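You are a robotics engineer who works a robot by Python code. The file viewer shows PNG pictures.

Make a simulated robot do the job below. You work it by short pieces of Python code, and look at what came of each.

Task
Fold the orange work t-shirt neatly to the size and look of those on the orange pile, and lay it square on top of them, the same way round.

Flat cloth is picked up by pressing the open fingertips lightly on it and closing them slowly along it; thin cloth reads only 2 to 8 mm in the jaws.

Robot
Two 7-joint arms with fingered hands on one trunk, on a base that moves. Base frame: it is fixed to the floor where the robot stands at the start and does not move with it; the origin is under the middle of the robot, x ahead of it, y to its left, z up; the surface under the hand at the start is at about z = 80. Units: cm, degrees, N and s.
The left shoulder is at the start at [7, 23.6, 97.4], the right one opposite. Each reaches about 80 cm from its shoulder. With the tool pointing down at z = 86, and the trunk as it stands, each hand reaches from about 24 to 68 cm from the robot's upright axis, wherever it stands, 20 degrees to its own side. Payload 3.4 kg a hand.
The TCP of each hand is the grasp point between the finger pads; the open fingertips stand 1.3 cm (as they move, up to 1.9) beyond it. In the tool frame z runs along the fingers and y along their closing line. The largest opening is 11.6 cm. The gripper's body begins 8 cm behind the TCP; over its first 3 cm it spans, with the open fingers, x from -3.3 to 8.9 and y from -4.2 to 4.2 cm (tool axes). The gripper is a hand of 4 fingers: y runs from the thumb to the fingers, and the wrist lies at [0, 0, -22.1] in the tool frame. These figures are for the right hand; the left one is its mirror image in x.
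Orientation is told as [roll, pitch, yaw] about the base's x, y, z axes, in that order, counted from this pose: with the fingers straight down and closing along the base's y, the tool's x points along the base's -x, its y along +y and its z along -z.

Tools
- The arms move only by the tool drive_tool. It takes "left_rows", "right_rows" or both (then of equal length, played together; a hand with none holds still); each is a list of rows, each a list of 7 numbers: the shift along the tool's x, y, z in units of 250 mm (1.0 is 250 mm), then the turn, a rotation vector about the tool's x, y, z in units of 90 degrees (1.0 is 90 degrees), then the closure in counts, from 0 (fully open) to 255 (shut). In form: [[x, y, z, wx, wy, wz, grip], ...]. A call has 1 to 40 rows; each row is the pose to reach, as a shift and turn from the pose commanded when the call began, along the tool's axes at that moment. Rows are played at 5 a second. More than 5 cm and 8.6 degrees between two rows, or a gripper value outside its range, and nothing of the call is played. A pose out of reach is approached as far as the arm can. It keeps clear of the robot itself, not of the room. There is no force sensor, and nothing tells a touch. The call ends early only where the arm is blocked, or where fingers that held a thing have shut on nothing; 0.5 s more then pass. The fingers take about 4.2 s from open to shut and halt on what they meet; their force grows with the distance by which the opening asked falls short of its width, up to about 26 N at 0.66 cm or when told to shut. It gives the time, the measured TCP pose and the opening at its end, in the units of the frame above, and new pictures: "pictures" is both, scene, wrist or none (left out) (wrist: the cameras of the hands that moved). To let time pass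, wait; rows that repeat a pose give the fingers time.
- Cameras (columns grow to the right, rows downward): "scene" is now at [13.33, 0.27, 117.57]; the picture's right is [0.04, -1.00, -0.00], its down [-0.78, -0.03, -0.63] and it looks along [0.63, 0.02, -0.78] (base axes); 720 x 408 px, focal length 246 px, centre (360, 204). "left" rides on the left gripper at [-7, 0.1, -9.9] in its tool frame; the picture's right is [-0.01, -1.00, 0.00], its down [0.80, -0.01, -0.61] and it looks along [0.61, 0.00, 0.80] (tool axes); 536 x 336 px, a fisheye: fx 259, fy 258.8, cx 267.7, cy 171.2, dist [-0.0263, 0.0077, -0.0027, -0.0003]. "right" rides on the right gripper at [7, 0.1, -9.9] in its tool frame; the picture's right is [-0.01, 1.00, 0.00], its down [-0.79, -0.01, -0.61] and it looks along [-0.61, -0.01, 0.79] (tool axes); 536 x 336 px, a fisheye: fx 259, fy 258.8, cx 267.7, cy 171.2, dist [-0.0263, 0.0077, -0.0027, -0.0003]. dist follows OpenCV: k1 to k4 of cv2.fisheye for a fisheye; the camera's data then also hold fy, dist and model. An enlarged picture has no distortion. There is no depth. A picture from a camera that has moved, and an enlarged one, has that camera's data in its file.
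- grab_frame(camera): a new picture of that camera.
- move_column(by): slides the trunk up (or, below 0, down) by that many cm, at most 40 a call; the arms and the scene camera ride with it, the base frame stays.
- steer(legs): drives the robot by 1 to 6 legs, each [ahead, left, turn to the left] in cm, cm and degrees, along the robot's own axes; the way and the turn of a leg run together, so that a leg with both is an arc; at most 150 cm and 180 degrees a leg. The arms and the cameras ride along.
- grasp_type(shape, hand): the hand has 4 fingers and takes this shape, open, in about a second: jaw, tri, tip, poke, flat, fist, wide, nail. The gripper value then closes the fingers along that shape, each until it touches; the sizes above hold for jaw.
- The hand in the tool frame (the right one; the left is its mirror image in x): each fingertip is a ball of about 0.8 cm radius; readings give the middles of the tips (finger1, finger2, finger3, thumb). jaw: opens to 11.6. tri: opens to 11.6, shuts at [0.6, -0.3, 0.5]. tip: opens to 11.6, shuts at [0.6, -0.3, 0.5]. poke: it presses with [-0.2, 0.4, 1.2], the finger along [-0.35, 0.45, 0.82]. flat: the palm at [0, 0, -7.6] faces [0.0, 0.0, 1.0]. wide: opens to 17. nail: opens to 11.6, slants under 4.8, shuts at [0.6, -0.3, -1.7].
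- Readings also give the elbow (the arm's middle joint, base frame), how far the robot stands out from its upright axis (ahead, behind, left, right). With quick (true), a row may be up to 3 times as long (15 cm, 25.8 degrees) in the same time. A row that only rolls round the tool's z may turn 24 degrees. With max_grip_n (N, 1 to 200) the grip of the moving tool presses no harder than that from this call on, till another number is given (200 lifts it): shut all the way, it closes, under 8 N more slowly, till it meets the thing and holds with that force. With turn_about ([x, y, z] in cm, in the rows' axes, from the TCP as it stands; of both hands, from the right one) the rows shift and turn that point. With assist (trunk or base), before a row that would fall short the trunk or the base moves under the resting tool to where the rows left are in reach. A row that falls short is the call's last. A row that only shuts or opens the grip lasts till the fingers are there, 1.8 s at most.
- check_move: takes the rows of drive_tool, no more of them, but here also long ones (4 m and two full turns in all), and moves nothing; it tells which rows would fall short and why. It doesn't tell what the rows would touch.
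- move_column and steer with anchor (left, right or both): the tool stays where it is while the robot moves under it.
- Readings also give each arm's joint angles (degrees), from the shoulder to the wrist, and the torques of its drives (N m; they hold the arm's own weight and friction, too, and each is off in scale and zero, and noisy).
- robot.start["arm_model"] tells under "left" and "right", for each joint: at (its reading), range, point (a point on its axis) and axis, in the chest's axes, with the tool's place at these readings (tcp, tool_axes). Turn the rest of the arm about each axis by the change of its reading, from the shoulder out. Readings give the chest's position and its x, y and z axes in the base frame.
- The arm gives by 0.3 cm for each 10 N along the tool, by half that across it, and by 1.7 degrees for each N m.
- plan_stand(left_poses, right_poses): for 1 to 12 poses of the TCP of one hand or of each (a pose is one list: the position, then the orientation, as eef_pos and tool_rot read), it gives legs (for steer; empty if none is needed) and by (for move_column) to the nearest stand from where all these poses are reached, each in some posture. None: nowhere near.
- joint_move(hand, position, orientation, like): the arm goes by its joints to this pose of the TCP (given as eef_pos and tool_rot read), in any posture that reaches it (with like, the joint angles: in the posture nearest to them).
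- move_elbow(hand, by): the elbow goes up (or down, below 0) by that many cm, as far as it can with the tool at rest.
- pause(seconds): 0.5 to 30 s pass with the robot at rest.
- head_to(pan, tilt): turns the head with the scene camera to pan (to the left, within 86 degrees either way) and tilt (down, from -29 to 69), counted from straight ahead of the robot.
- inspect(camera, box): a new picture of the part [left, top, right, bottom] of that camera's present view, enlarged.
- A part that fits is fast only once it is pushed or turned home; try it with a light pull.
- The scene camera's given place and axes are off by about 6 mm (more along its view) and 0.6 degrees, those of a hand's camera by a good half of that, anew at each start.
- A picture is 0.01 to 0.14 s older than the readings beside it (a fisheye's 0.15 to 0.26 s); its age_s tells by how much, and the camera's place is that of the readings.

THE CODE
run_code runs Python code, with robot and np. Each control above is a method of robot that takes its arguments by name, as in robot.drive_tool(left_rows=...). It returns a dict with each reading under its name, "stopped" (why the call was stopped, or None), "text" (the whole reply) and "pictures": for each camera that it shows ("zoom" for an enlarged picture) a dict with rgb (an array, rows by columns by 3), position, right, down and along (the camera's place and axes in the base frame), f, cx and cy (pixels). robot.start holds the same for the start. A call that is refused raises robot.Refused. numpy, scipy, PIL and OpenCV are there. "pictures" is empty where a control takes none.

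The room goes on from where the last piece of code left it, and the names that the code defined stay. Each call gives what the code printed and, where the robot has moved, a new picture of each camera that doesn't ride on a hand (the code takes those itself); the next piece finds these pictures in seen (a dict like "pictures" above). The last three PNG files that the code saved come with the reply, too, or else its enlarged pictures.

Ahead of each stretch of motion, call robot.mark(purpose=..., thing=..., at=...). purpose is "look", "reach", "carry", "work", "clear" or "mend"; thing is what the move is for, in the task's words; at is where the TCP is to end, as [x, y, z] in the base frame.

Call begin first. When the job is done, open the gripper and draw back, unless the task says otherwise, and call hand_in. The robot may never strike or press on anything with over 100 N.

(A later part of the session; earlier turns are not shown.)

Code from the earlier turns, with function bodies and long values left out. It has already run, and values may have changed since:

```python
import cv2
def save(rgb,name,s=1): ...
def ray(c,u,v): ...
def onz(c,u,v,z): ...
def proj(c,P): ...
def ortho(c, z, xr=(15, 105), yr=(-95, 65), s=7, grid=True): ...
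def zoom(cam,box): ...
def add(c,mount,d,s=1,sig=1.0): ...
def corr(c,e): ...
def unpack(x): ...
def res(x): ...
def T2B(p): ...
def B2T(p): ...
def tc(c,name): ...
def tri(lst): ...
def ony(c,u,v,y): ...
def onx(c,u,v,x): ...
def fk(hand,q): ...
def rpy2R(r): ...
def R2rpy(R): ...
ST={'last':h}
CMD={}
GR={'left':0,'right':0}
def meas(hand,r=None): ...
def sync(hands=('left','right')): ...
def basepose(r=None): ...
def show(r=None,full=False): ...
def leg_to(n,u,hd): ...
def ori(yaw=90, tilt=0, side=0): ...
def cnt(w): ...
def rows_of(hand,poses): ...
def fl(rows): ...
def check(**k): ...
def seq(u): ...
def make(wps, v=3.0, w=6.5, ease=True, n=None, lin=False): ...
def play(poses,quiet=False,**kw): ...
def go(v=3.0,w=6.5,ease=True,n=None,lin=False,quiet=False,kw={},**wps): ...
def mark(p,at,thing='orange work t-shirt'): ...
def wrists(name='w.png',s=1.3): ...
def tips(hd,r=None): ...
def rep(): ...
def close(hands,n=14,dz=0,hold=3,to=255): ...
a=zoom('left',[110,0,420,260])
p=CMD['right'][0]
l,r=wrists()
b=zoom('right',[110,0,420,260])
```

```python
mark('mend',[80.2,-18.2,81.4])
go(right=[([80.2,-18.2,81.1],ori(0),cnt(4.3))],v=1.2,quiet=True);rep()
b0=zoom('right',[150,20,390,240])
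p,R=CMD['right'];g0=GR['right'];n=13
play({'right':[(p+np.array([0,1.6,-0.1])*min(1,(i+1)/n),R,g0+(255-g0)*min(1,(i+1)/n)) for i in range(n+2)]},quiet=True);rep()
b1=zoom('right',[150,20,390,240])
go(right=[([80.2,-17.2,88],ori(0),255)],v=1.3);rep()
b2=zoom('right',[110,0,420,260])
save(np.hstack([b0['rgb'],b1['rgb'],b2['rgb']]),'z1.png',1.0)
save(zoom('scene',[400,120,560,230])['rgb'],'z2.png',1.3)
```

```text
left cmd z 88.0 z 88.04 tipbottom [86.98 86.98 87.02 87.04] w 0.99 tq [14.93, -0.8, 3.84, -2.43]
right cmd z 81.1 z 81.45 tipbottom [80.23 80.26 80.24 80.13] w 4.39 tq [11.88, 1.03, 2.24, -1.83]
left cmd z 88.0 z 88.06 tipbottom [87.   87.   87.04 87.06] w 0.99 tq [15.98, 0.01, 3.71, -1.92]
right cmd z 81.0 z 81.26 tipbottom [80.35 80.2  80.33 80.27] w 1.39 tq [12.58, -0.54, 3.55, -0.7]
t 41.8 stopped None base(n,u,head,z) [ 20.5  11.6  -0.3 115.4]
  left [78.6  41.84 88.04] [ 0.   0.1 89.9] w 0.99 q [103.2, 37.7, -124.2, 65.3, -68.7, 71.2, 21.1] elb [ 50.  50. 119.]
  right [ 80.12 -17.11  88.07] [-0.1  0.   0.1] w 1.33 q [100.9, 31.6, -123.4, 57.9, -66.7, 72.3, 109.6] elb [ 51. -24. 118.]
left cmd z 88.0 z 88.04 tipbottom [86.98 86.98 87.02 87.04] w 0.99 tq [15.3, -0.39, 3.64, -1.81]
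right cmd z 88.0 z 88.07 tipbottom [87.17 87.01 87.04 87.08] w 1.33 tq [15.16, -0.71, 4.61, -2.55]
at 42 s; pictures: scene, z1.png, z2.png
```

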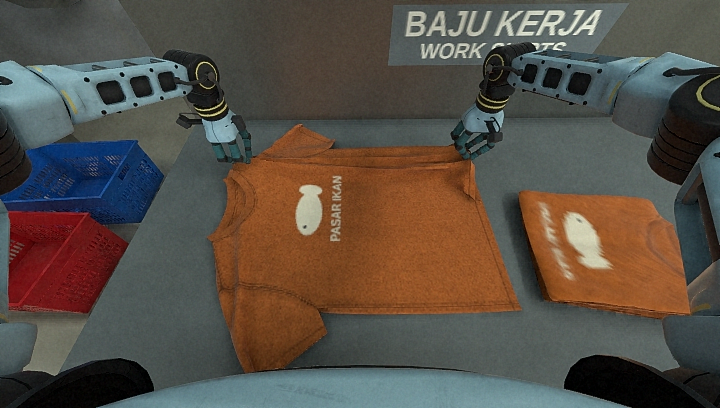

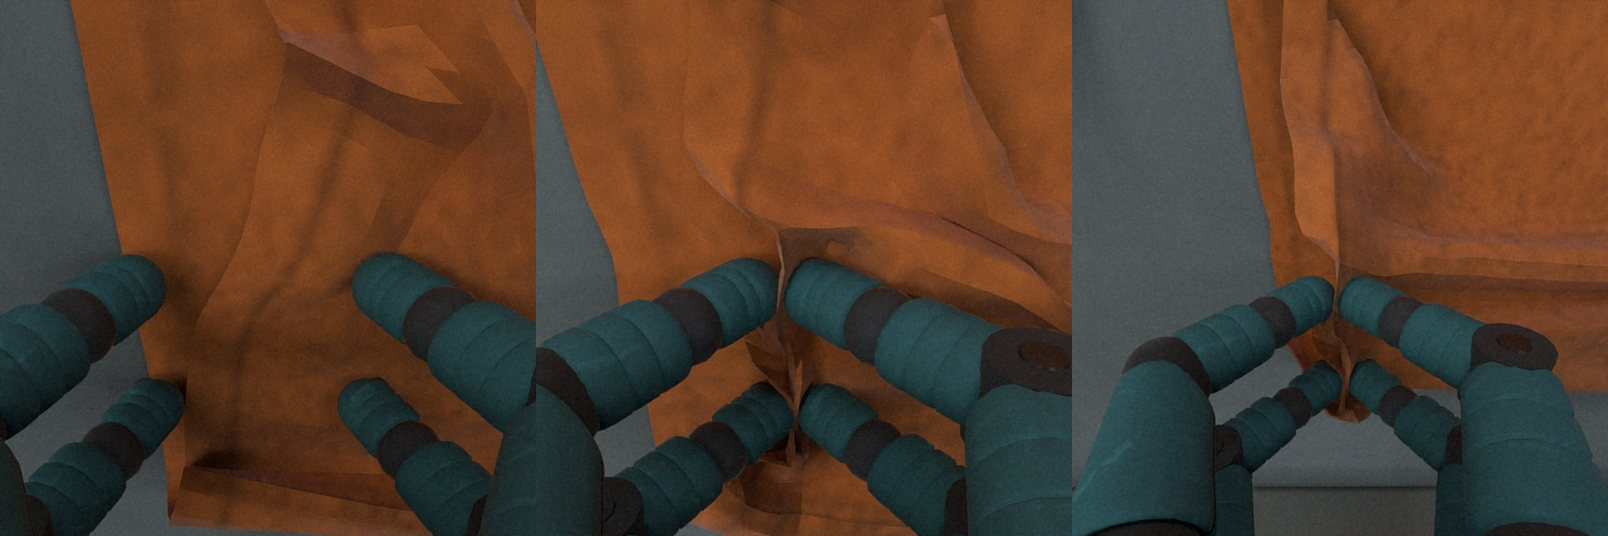

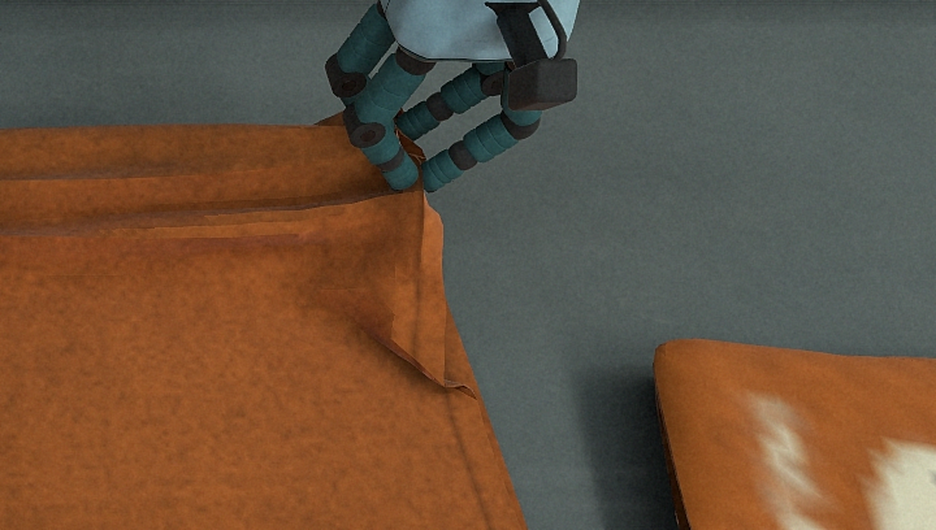

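```python
b2=zoom('right',[190,30,350,230]);b3=zoom('right',[140,0,300,120])
save(np.hstack([b2['rgb'],b3['rgb']]),'z1.png',1.4)
zs=zoom('scene',[440,130,520,215]);save(zs['rgb'],'z2.png',1.5)
save(np.hstack([ortho(tc(b3,'right'),80.3,xr=(55,95),yr=(-30,-5),s=18),ortho(tc(zs,'scene'),80.3,xr=(55,95),yr=(-30,-5),s=18)]),'o1.png')
```

```text
at 43 s; pictures: z1.png, z2.png, o1.png
```

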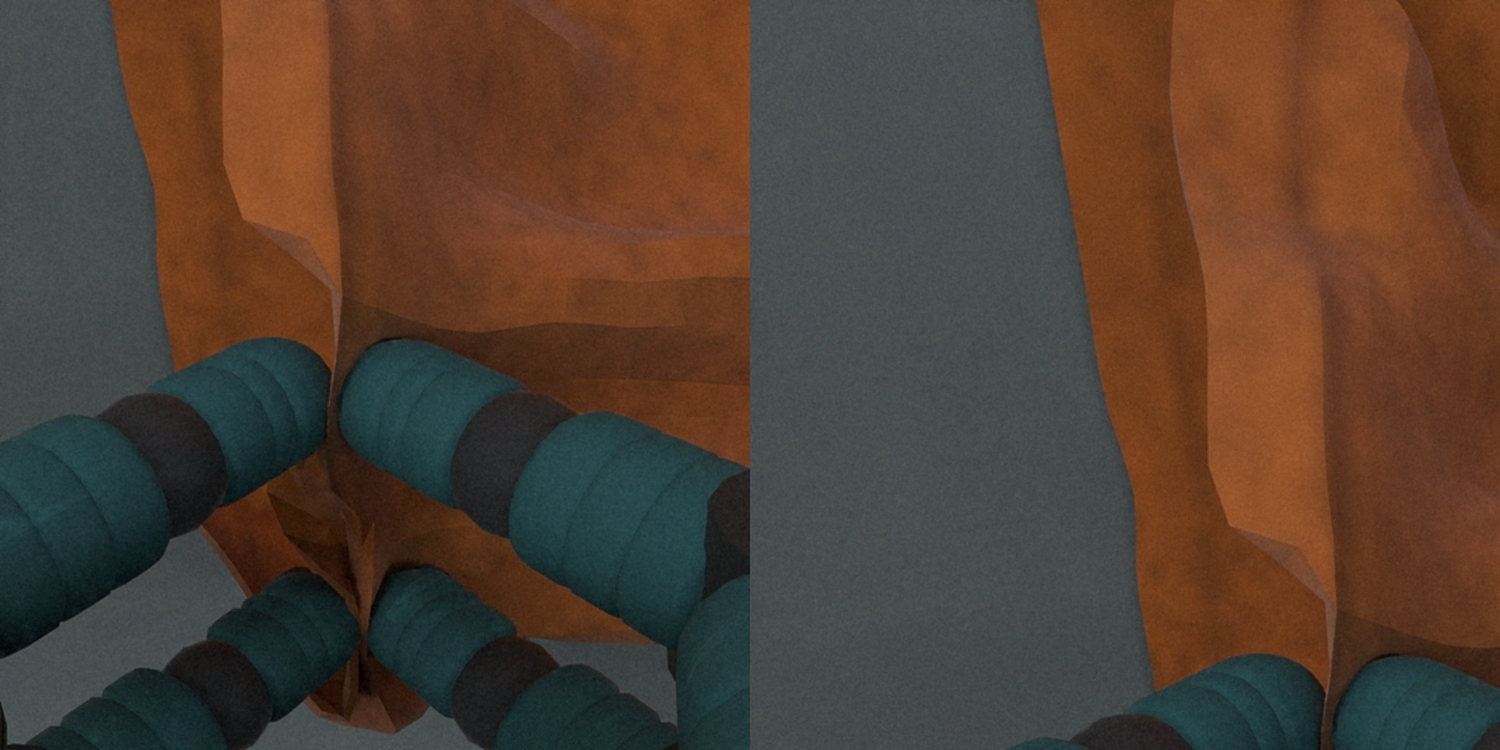

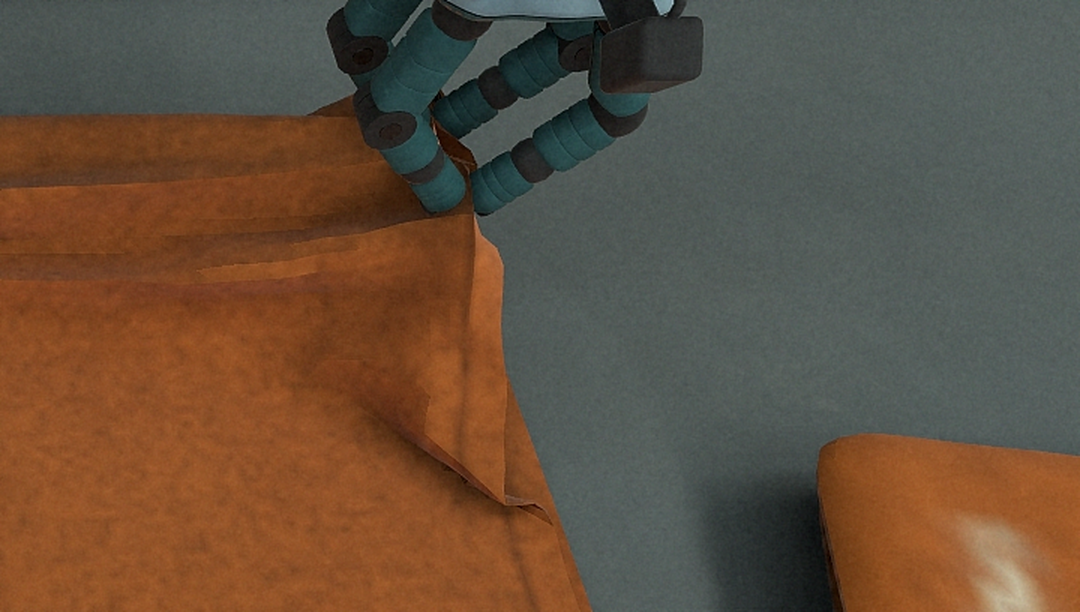

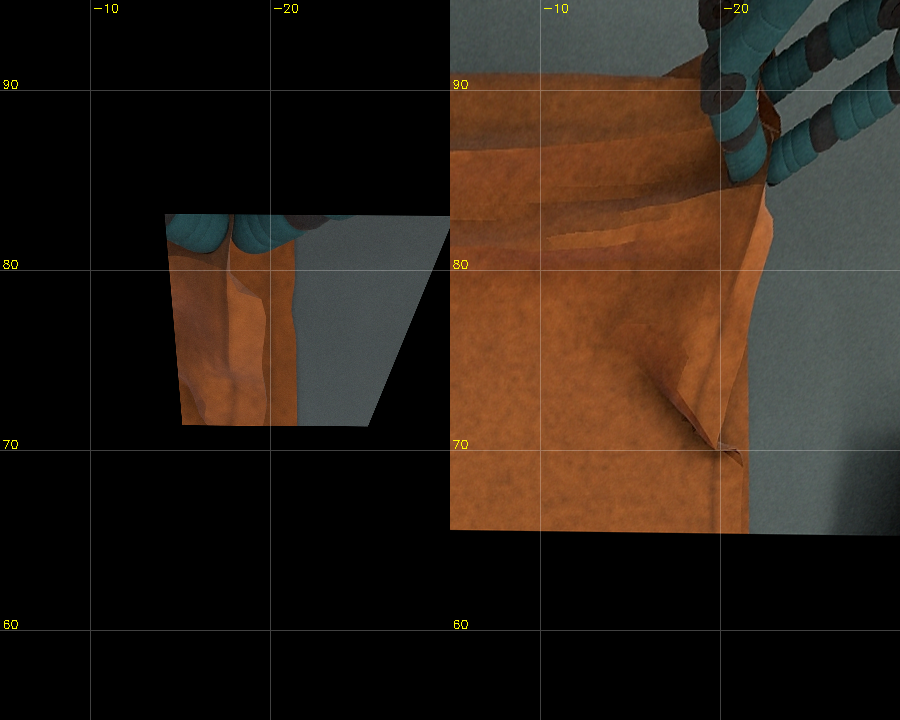

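```python
mark('mend',[50,41.8,90])
go(left=[([78.7,41.8,82.3],ori(),255)],right=[([80.2,-17.2,82.3],ori(0),255)],v=2,quiet=True)
go(left=[([78.7,41.8,82.6],ori(),cnt(2.8)),([78.5,41.5,90],ori(),cnt(4))],right=[([80.2,-17.2,82.6],ori(0),cnt(2.8)),([79.5,-18,90],ori(55),cnt(4))],v=2,w=7)
S3=robot.grab_frame(camera='scene')['pictures']['scene']
def steer_to(n,u,hd,**k):
    ST['last']=robot.steer(legs=[leg_to(n,u,hd)],**k); sync(); show(); return ST['last']['pictures']['scene']
mark('reach',[50,41.5,90])
S4=steer_to(-8,11.0,0)
zs=zoom('scene',[170,100,560,320]);save(zs['rgb'],'z2.png',1.5)
save(ortho(tc(zs,'scene'),80.5,xr=(20,110),yr=(-35,65),s=10),'o1.png')
```

```text
t 48.9 stopped None base(n,u,head,z) [ 20.5  11.6  -0.3 115.4]
  left [78.42 41.54 90.07] [-0.1  0.1 89.9] w 3.81 q [104.9, 38.7, -122.5, 67.0, -69.6, 73.9, 22.2] elb [ 50.  50. 120.]
  right [ 79.4  -17.92  90.11] [ 0.  0. 55.] w 3.71 q [101.5, 35.8, -117.8, 61.8, -71.5, 76.1, 56.2] elb [ 50. -26. 119.]
t 51.6 stopped None base(n,u,head,z) [ -7.5  11.    0.3 115.4]
  left [50.05 41.5  90.02] [-0.   0.1 90.5] w 3.81 q [105.0, 38.8, -122.5, 67.1, -69.7, 73.9, 22.3] elb [ 21.  50. 120.]
  right [ 51.69 -18.    90.02] [ 0.   0.1 55.5] w 3.71 q [101.4, 35.8, -117.9, 61.7, -71.5, 76.1, 56.2] elb [ 23. -26. 119.]
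at 52 s; pictures: scene, z2.png, o1.png
```

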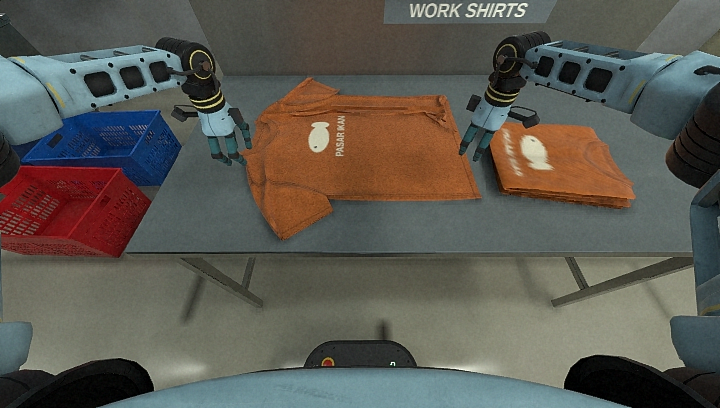

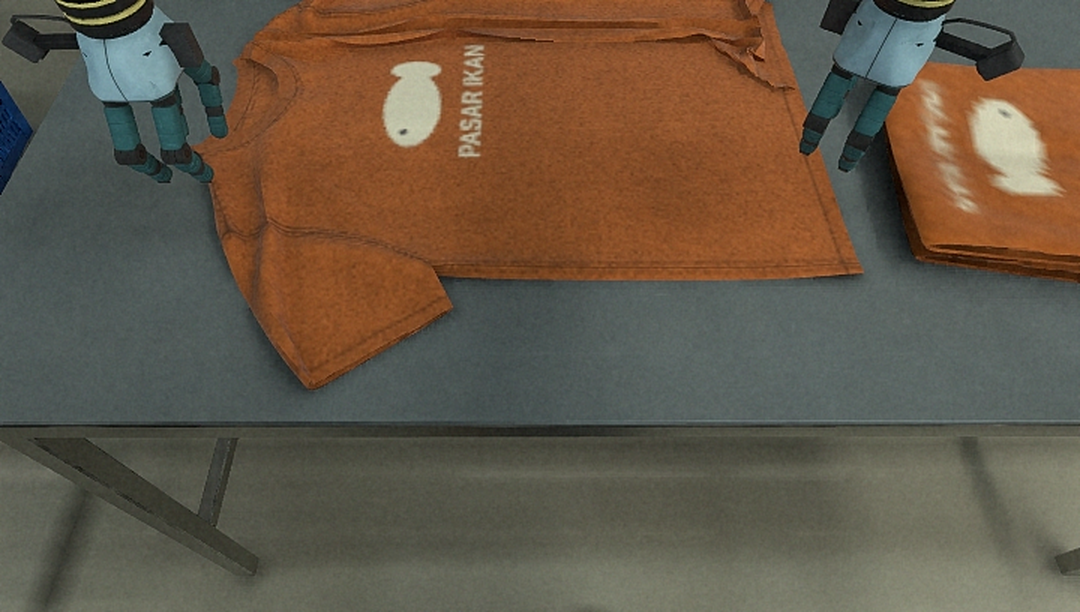

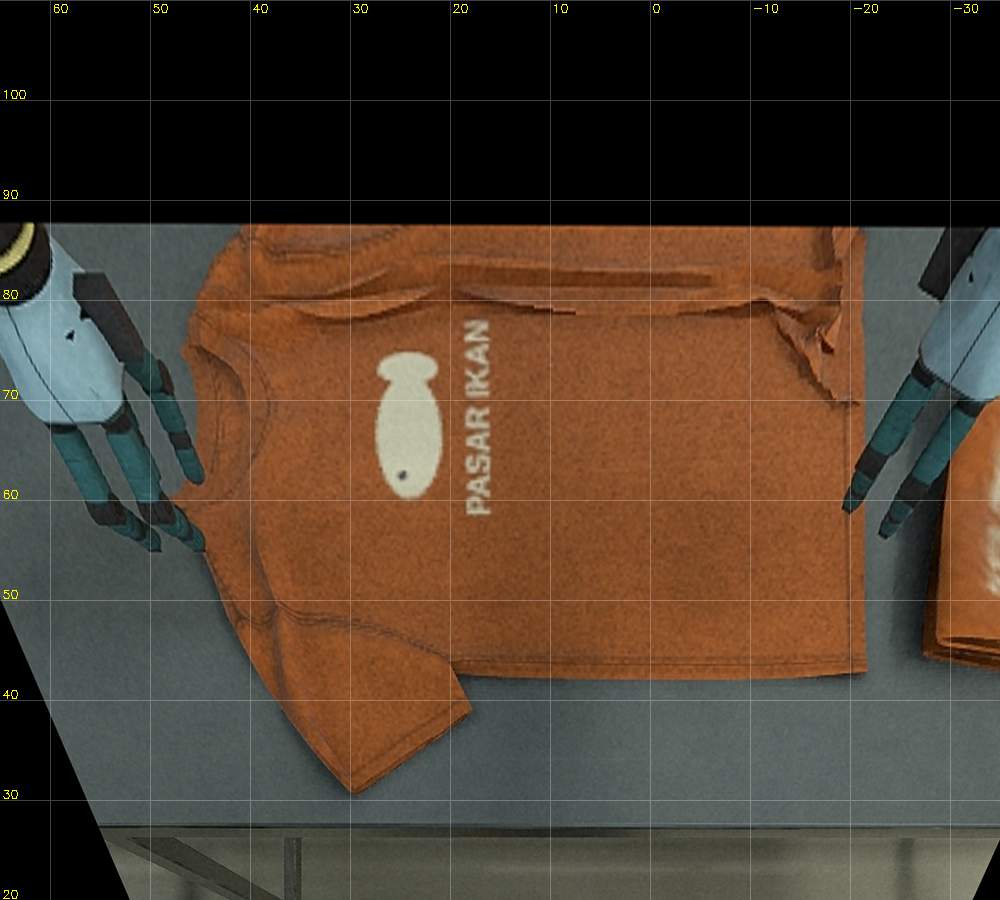

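```python
mark('reach',[44.4,36.3,82])
go(left=[([44.4,36.3,84.5],ori(112),cnt(4))],right=[([43.9,-18.4,84.5],ori(90),cnt(4))],v=2,w=6)
c=check(left=[([44.4,36.3,81.5],ori(112),255),([38,38,95],ori(100,5),255),([22,40,115],ori(90,20),255)],right=[([43.9,-18.4,81.5],ori(90),255),([38,-17,95],ori(90,5),255),([22,-15,115],ori(90,20),255)])
l,r=wrists()
a=zoom('left',[110,0,420,260]);b=zoom('right',[110,0,420,260])
save(np.hstack([a['rgb'],b['rgb']]),'z1.png',1.2)
save(np.hstack([ortho(tc(a,'left'),80.5,xr=(28,62),yr=(25,50),s=20),ortho(tc(b,'right'),80.5,xr=(28,62),yr=(-28,-3),s=20)]),'o1.png')
```

```text
t 53.6 stopped None base(n,u,head,z) [ -7.7  10.9   0.3 115.4]
  left [44.32 36.28 84.57] [-1.00e-01 -1.00e-01  1.12e+02] w 3.81 q [102.9, 42.5, -123.9, 86.7, -78.2, 65.8, 60.5] elb [ 20.  51. 119.]
  right [ 43.83 -18.39  84.51] [-0.4 -0.1 90.1] w 3.71 q [101.1, 50.6, -120.7, 88.3, -82.0, 67.8, 34.4] elb [ 18. -32. 118.]
every row is in reach
left fingertips at the last pose, as now bent (base frame): [[29.2, 35.8, 113.5], [28.2, 32.1, 113.5], [33.2, 30.8, 115.4], [34.3, 34.5, 115.5]]
right fingertips at the last pose, as now bent (base frame): [[14.7, -21.2, 113.6], [15.7, -17.6, 113.6], [20.7, -18.8, 115.4], [19.7, -22.5, 115.4]]
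at 54 s; pictures: scene, w.png, z1.png, o1.png
```

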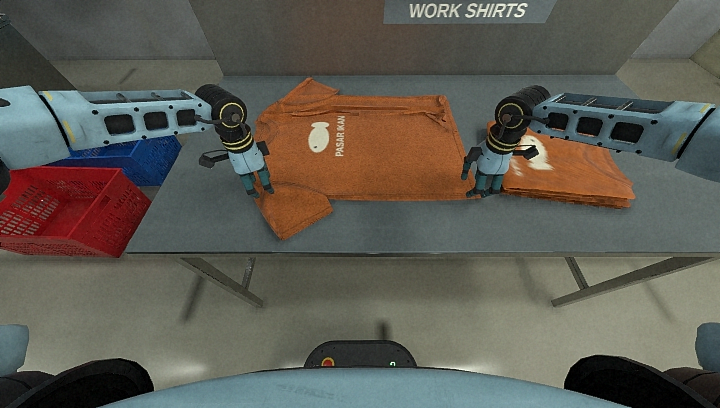

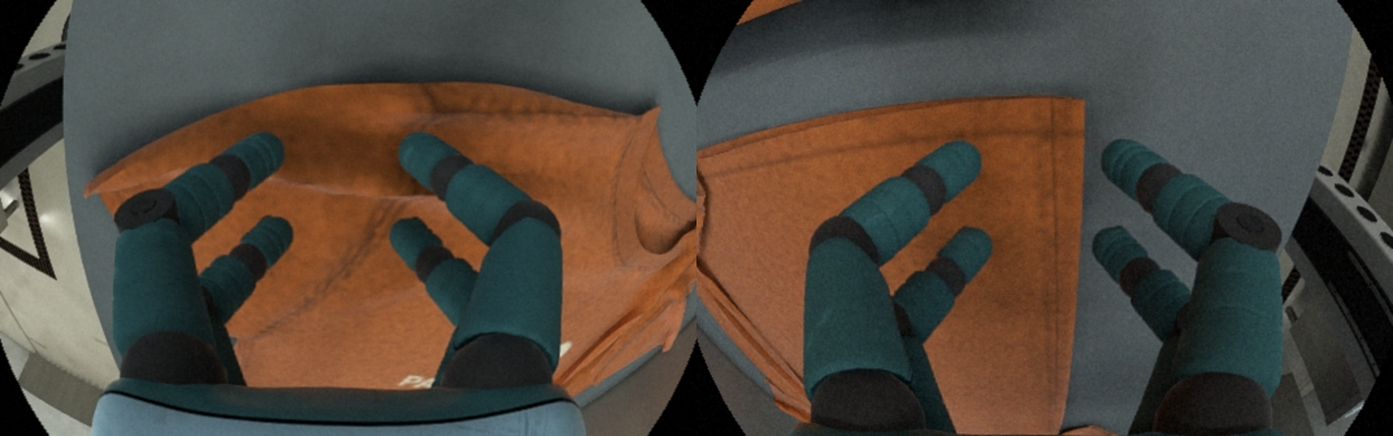

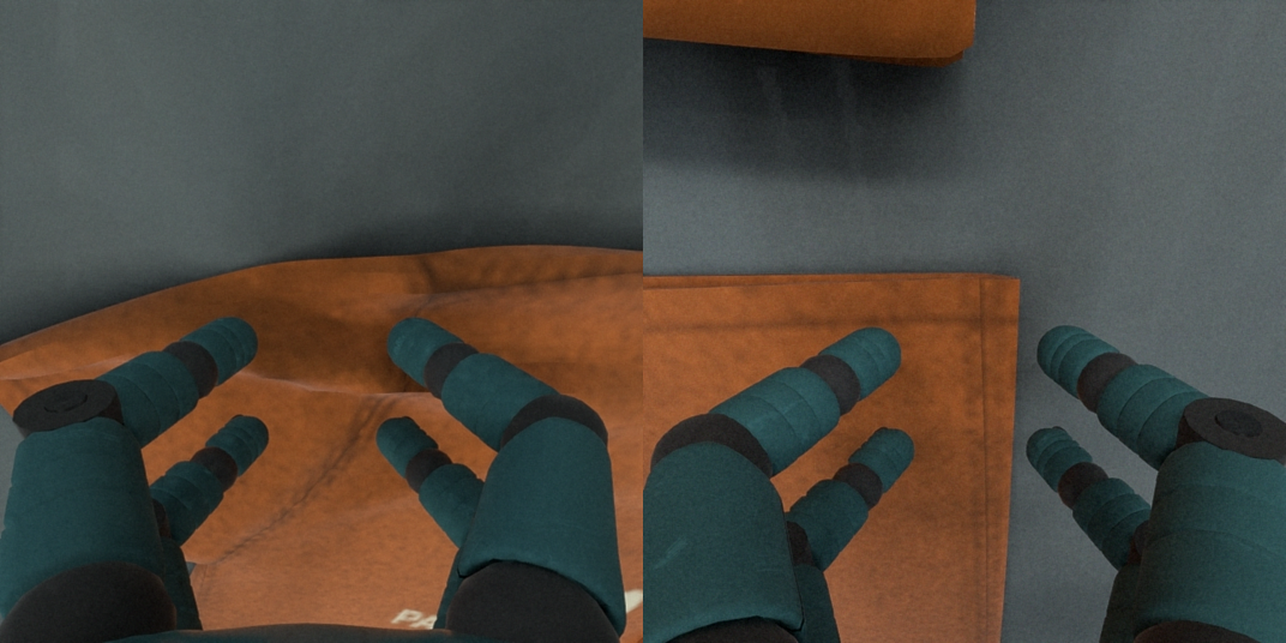

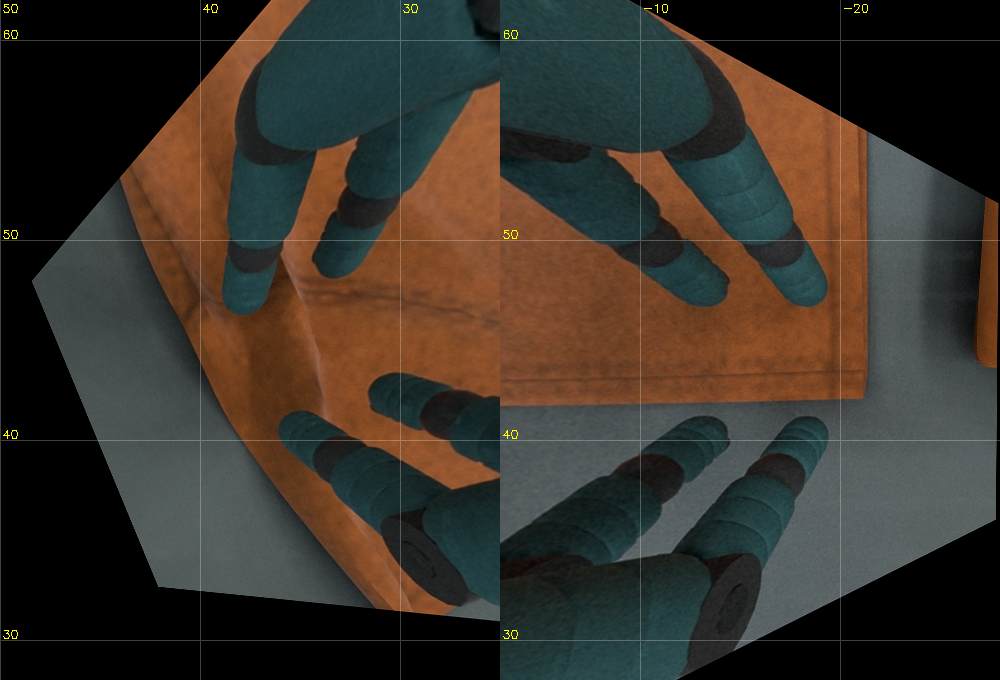

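```python
go(left=[([43.8,36.5,81.15],ori(114),cnt(4))],right=[([44.0,-18.4,81.1],ori(90),cnt(4))],v=1.2,quiet=True);rep()
mark('work',[43.8,36.5,81.3])
close(['left','right'],n=11,dz=-0.1,hold=2);rep()
a0=zoom('left',[150,20,390,240]);b0=zoom('right',[150,20,390,240])
mark('work',[22,39,115])
go(left=[([43,36.6,90],ori(108),255)],right=[([43,-18.4,90],ori(90),255)],v=1.6);rep()
a=zoom('left',[110,0,420,260]);b=zoom('right',[110,0,420,260])
save(np.vstack([np.hstack([a0['rgb'],b0['rgb']]),np.hstack([a['rgb'],b['rgb']])]),'z1.png',1.0)
zs=zoom('scene',[190,60,530,260]);save(zs['rgb'],'z2.png',1.5)
```

```text
left cmd z 81.15 z 81.57 tipbottom [80.37 80.31 80.31 80.29] w 3.91 tq [8.98, 0.67, 1.09, -0.7]
right cmd z 81.1 z 81.48 tipbottom [80.14 80.13 80.25 80.29] w 3.77 tq [8.58, -0.05, 2.74, -0.63]
left cmd z 81.05 z 81.39 tipbottom [80.51 80.29 80.27 80.33] w 0.82 tq [10.32, -0.18, 2.58, -0.39]
right cmd z 81.0 z 81.29 tipbottom [80.44 80.24 80.22 80.23] w 1.19 tq [8.76, 0.14, 2.77, -0.21]
STOPPED stopped in row 8 (left hand): the held thing left the tool; the commanded pose is now the measured one
clock: 62.6
left_eef_pos: [50.62, 24.83, 90.02]
left_tool_rot: [-0.1, 0.2, 93.8]
left_grip_width: 0.0
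left_shape: jaw
left_fingertips: [[-1.91, 0.51, 0.62], [1.9, 1.15, 0.48], [1.9, -1.13, 0.45], [-1.89, -0.72, 0.63]]
left_joint angles: [109.3, 47.6, -121.2, 93.4, -77.7, 72.6, 58.1]
left_joint torques: [13.5, -1.42, 4.94, -1.34, 0.01, 0.07, -0.02]
left_elbow: [30.9, 47.1, 120.7]
right_eef_pos: [37.06, -28.41, 90.04]
right_tool_rot: [-0.2, -0.1, 75.8]
right_grip_width: 1.19
right_shape: jaw
right_fingertips: [[1.93, 0.45, 0.04], [-1.91, 0.85, 0.25], [-1.93, -0.7, 0.28], [1.74, -1.01, 0.26]]
rig
t 62.6 stopped stopped in row 8 (left hand): the held thing left the tool; the commanded pose is now the measured one base(n,u,head,z) [ -7.7  11.    0.3 115.4]
  left [42.92 36.56 90.02] [-1.000e-01  2.000e-01  1.081e+02] w 0.0 q [109.3, 47.6, -121.2, 93.4, -77.7, 72.6, 58.1] elb [ 18.  53. 121.]
  right [ 42.93 -18.38  90.04] [-0.2 -0.1 90.1] w 1.19 q [108.3, 53.9, -119.7, 93.1, -79.9, 74.6, 35.3] elb [ 17. -33. 120.]
left cmd z 90.02 z 90.02 tipbottom [88.59 88.74 88.78 88.58] w 0.0 tq [13.5, -1.42, 4.94, -1.34]
right cmd z 90.04 z 90.04 tipbottom [89.2  88.99 88.97 88.98] w 1.19 tq [12.17, -1.69, 5.91, -1.88]
at 63 s; pictures: scene, z1.png, z2.png
```

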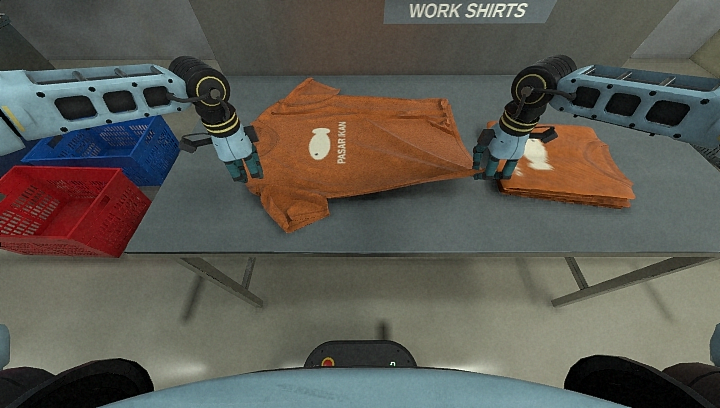

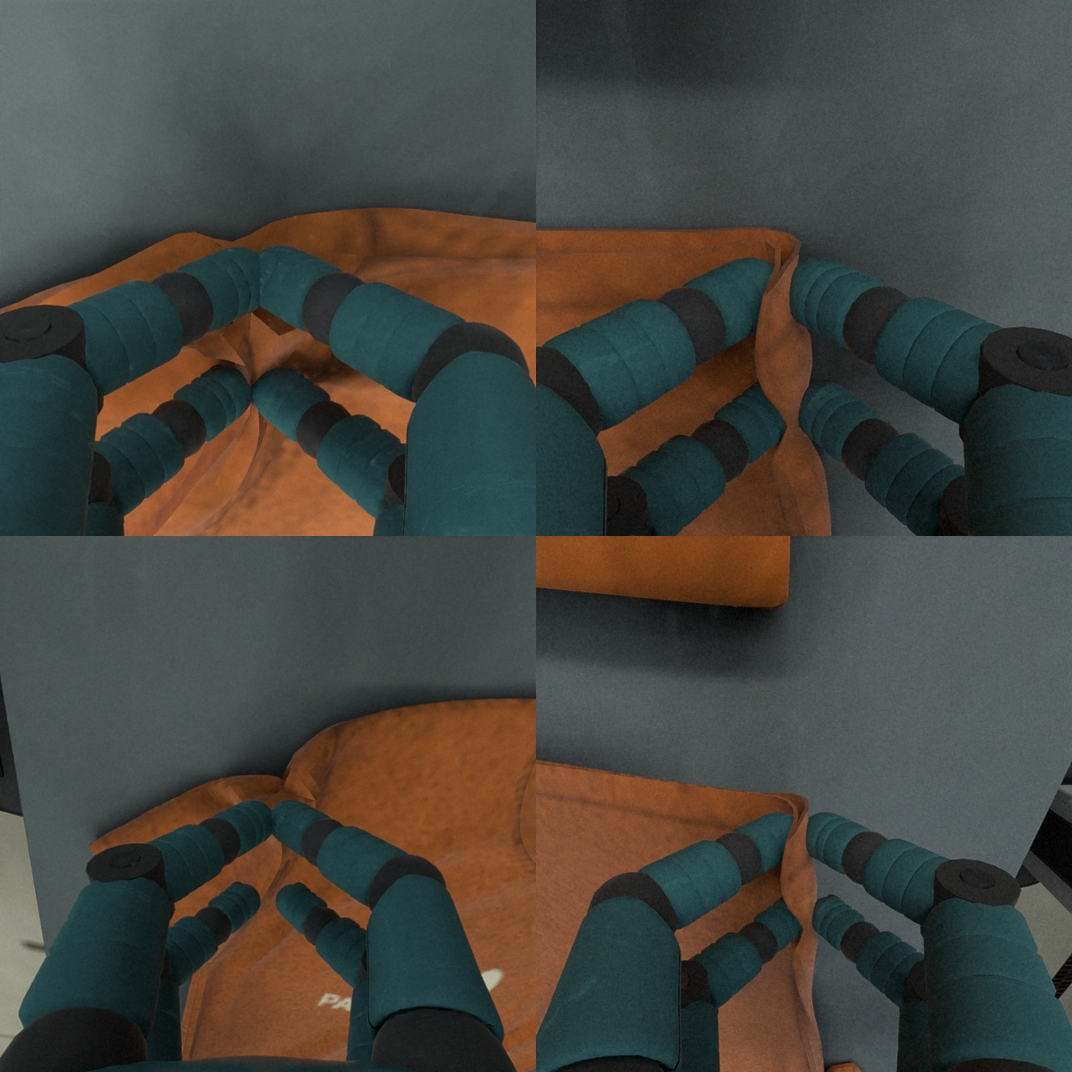

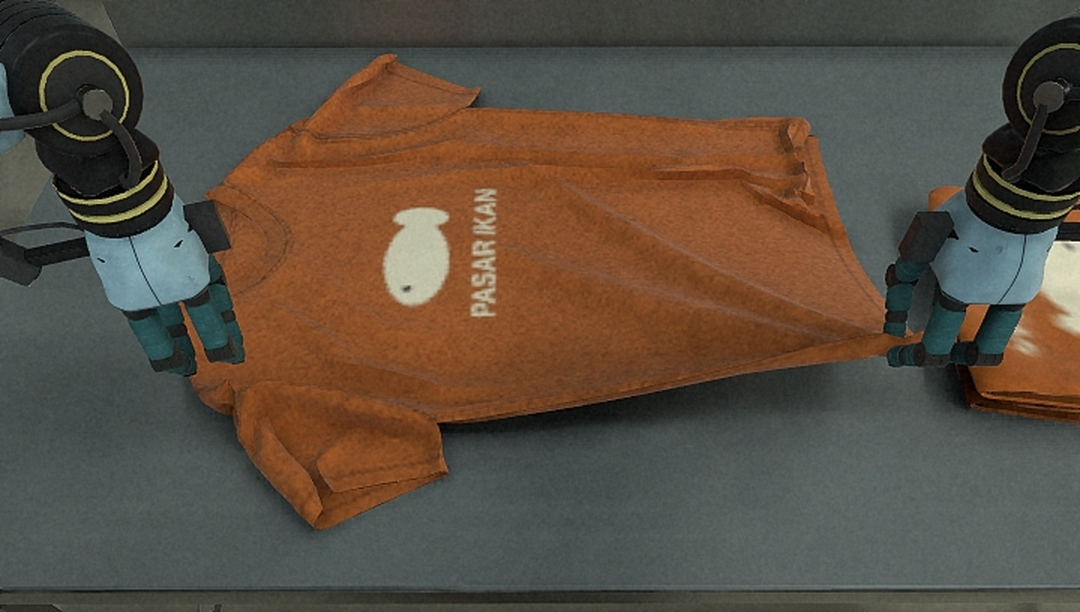

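```python
GR['left']=255;GR['right']=255
a=zoom('left',[90,0,440,200]);save(a['rgb'],'z1.png',1.5)
zs=zoom('scene',[215,130,345,245]);save(zs['rgb'],'z2.png',1.3)
kw=dict(xr=(25,62),yr=(15,52),s=16)
save(np.hstack([ortho(tc(a,'left'),81,**kw),ortho(tc(zs,'scene'),81,**kw)]),'o1.png')
```

```text
at 63 s; pictures: z1.png, z2.png, o1.png
```

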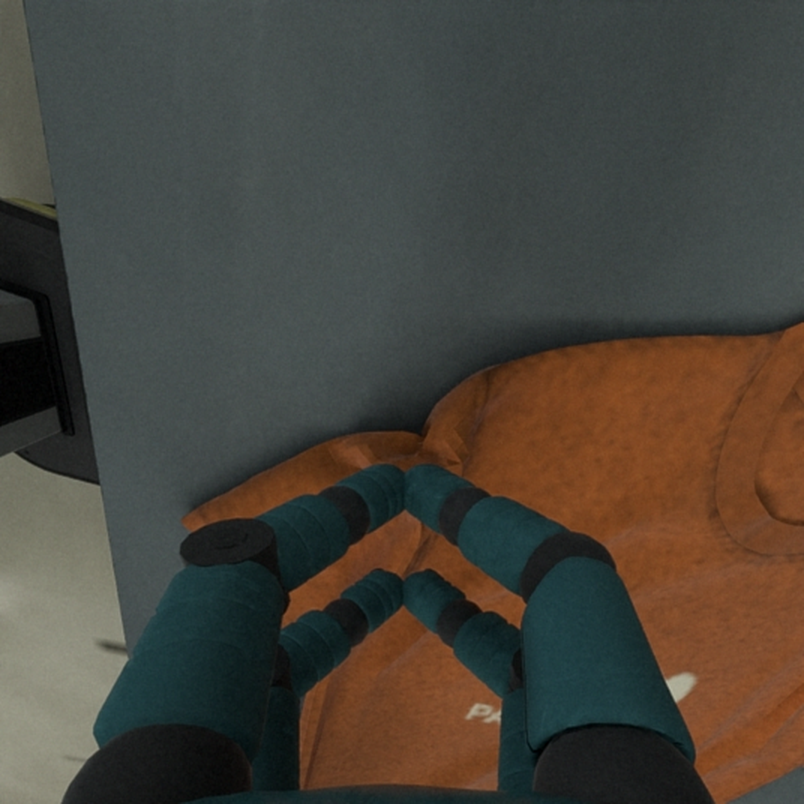

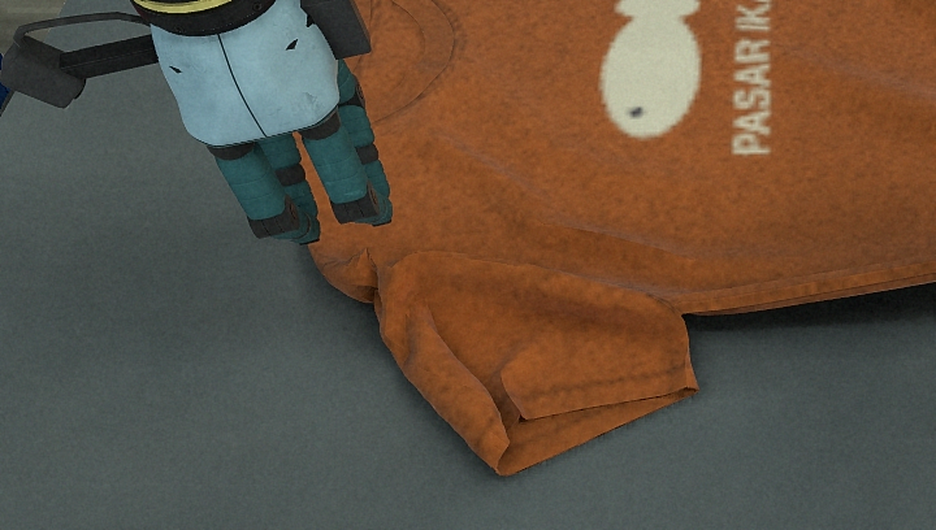

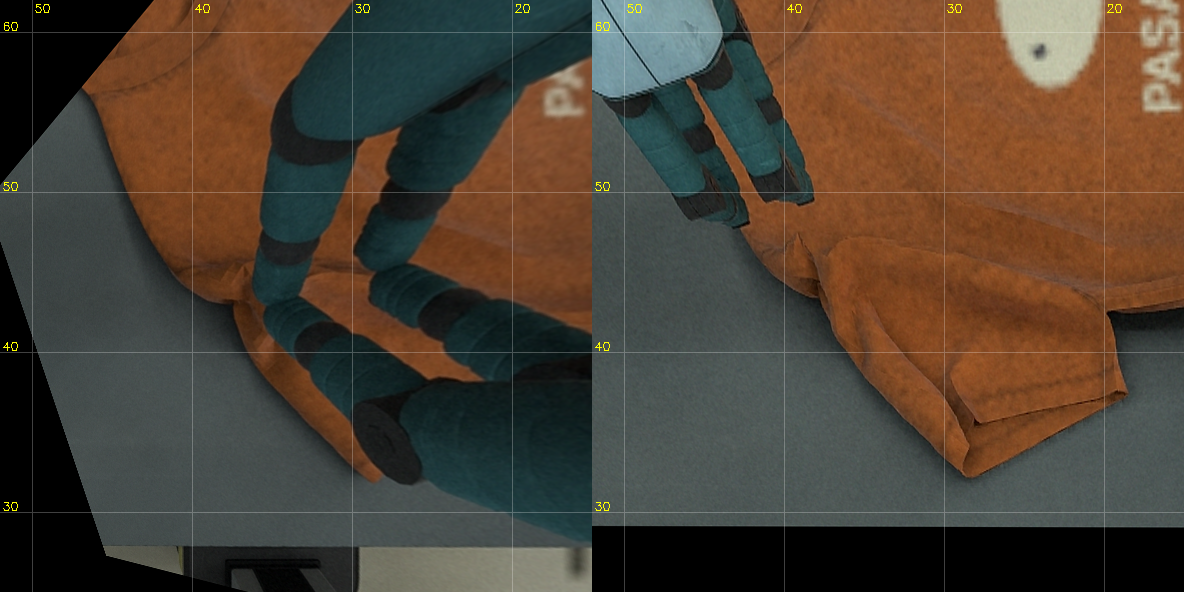

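```python
mark('mend',[45.7,39.5,81.3])
go(left=[([45.5,39.3,85],ori(50),cnt(4.4)),([45.7,39.5,83],ori(42),cnt(4.4))],v=2,w=8,quiet=True)
a0=zoom('left',[150,20,390,240])
go(left=[([45.7,39.5,81.1],ori(42),cnt(4.4))],v=1.0,quiet=True);rep()
a1=zoom('left',[150,20,390,240])
close(['left'],n=12,dz=-0.1,hold=2);rep()
a2=zoom('left',[150,20,390,240])
save(np.hstack([a0['rgb'],a1['rgb'],a2['rgb']]),'z1.png',1.0)
```

```text
left cmd z 81.1 z 81.51 tipbottom [80.19 80.11 80.33 80.24] w 4.39 tq [9.05, -1.24, 2.33, 0.08]
right cmd z 90.04 z 90.07 tipbottom [89.23 89.02 89.   89.01] w 1.19 tq [11.49, -1.63, 5.78, -1.8]
left cmd z 81.0 z 81.33 tipbottom [80.38 80.28 80.32 80.28] w 1.29 tq [10.08, 1.13, 1.34, -0.7]
right cmd z 90.04 z 90.01 tipbottom [89.17 88.96 88.93 88.95] w 1.19 tq [11.82, -1.05, 5.96, -1.49]
at 72 s; pictures: scene, z1.png
```

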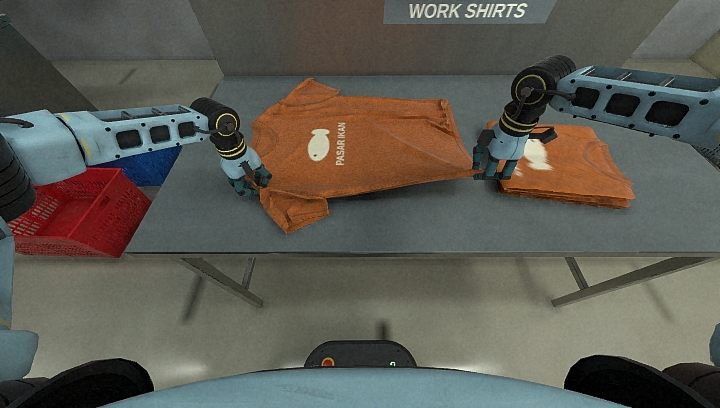

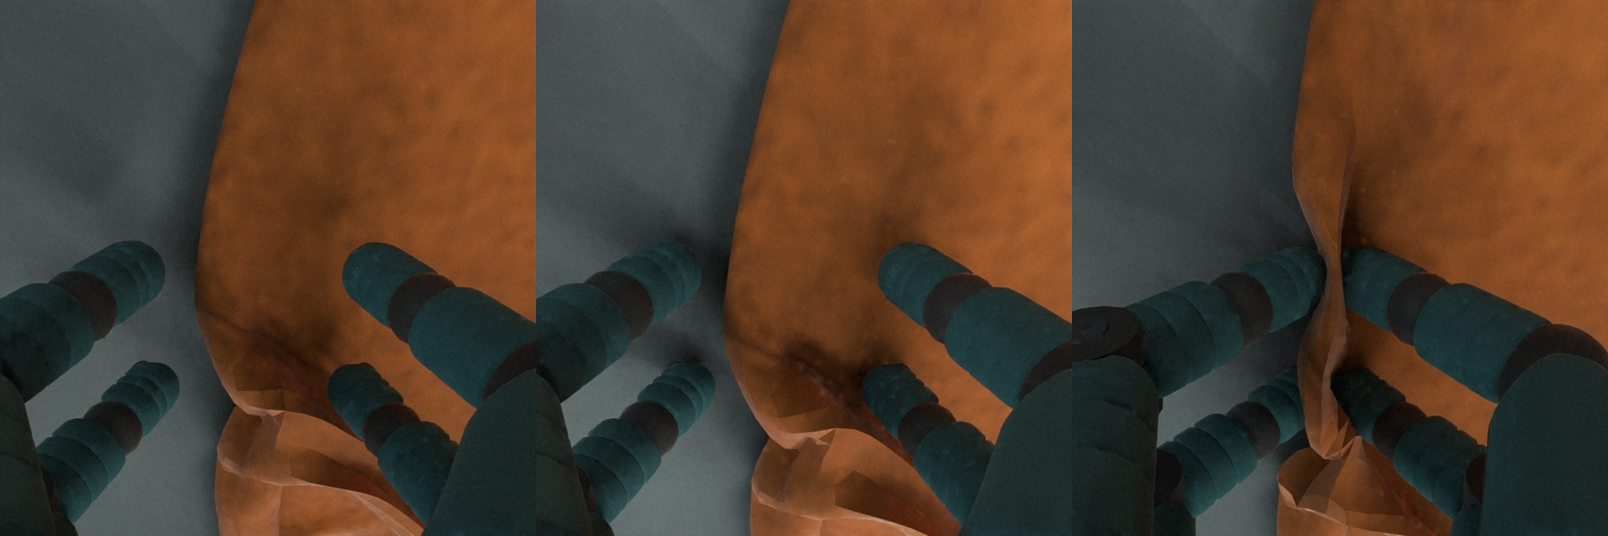

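```python
mark('work',[22,39.5,139])
go(left=[([43.5,39.5,90],ori(42),255),([36,39.5,101],ori(45,3),255),([25,39.5,112],ori(48,10),255)],right=[([42,-18.3,94],ori(90),255),([35.5,-18.3,104.5],ori(90,3),255),([25,-18.3,115.5],ori(90,10),255)],v=2.2)
rep()
l,r=wrists()
```

```text
t 76.6 stopped None base(n,u,head,z) [ -7.9  10.9   0.3 115.4]
  left [ 25.01  39.47 111.96] [-7.3 -6.8 48.5] w 1.29 q [138.0, 80.1, -98.6, 131.2, -65.6, 107.1, 12.0] elb [  4.  61. 121.]
  right [ 25.02 -18.29 115.51] [-10.   -0.1  90.1] w 1.16 q [144.1, 78.2, -99.5, 125.8, -61.9, 111.4, 52.5] elb [  5. -39. 122.]
left cmd z 112.0 z 111.96 tipbottom [111.16 110.61 110.88 111.3 ] w 1.29 tq [6.8, -3.92, 3.48, -2.55]
right cmd z 115.5 z 115.51 tipbottom [114.59 114.32 114.56 114.65] w 1.16 tq [6.1, -5.42, 4.58, -3.09]
at 77 s; pictures: scene, w.png
```

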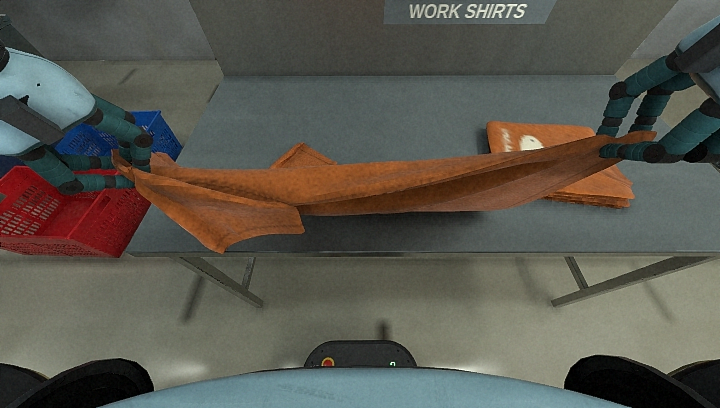

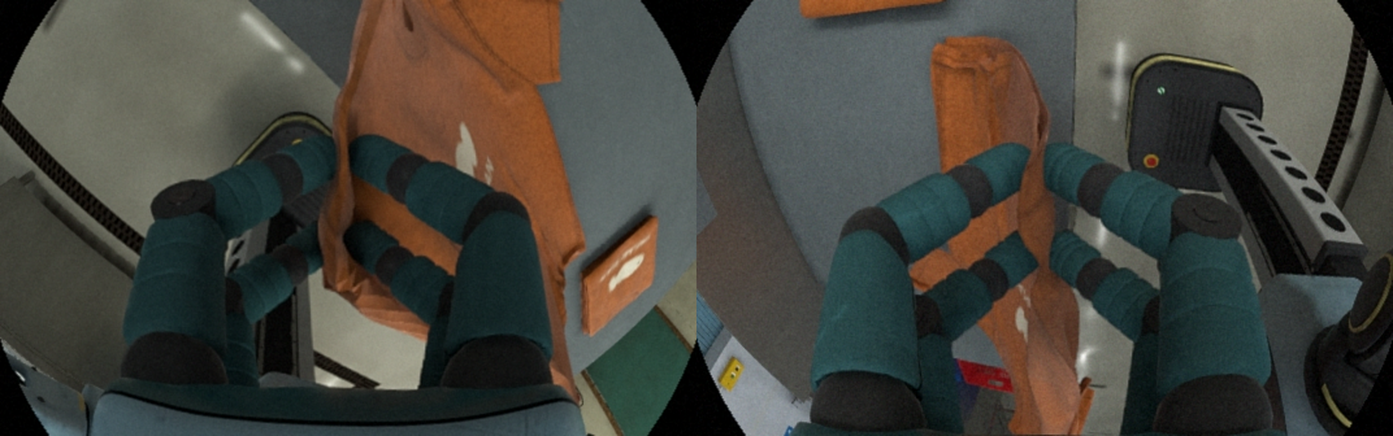

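```python
def column(by,**k):
    ST['last']=robot.move_column(by=by,**k); sync(); show()
column(27)
l,r=wrists()
a=zoom('left',[100,0,536,336]);b=zoom('right',[0,0,436,336])
save(np.hstack([a['rgb'],b['rgb']]),'z1.png',1.3)
zs=zoom('scene',[100,100,680,330]);save(zs['rgb'],'z2.png',1.5)
```

```text
t 81.7 stopped None base(n,u,head,z) [ -7.8  10.9   0.3 142.3]
  left [ 24.99  39.48 138.86] [-7.3 -6.7 48.5] w 1.29 q [142.1, 80.0, -102.9, 131.2, -65.2, 106.6, 11.8] elb [  4.  61. 148.]
  right [ 24.98 -18.29 142.43] [-9.9  0.  90.1] w 1.16 q [146.5, 78.1, -102.0, 125.7, -61.6, 111.1, 52.3] elb [  4. -39. 149.]
at 83 s; pictures: scene, w.png, z1.png, z2.png
```

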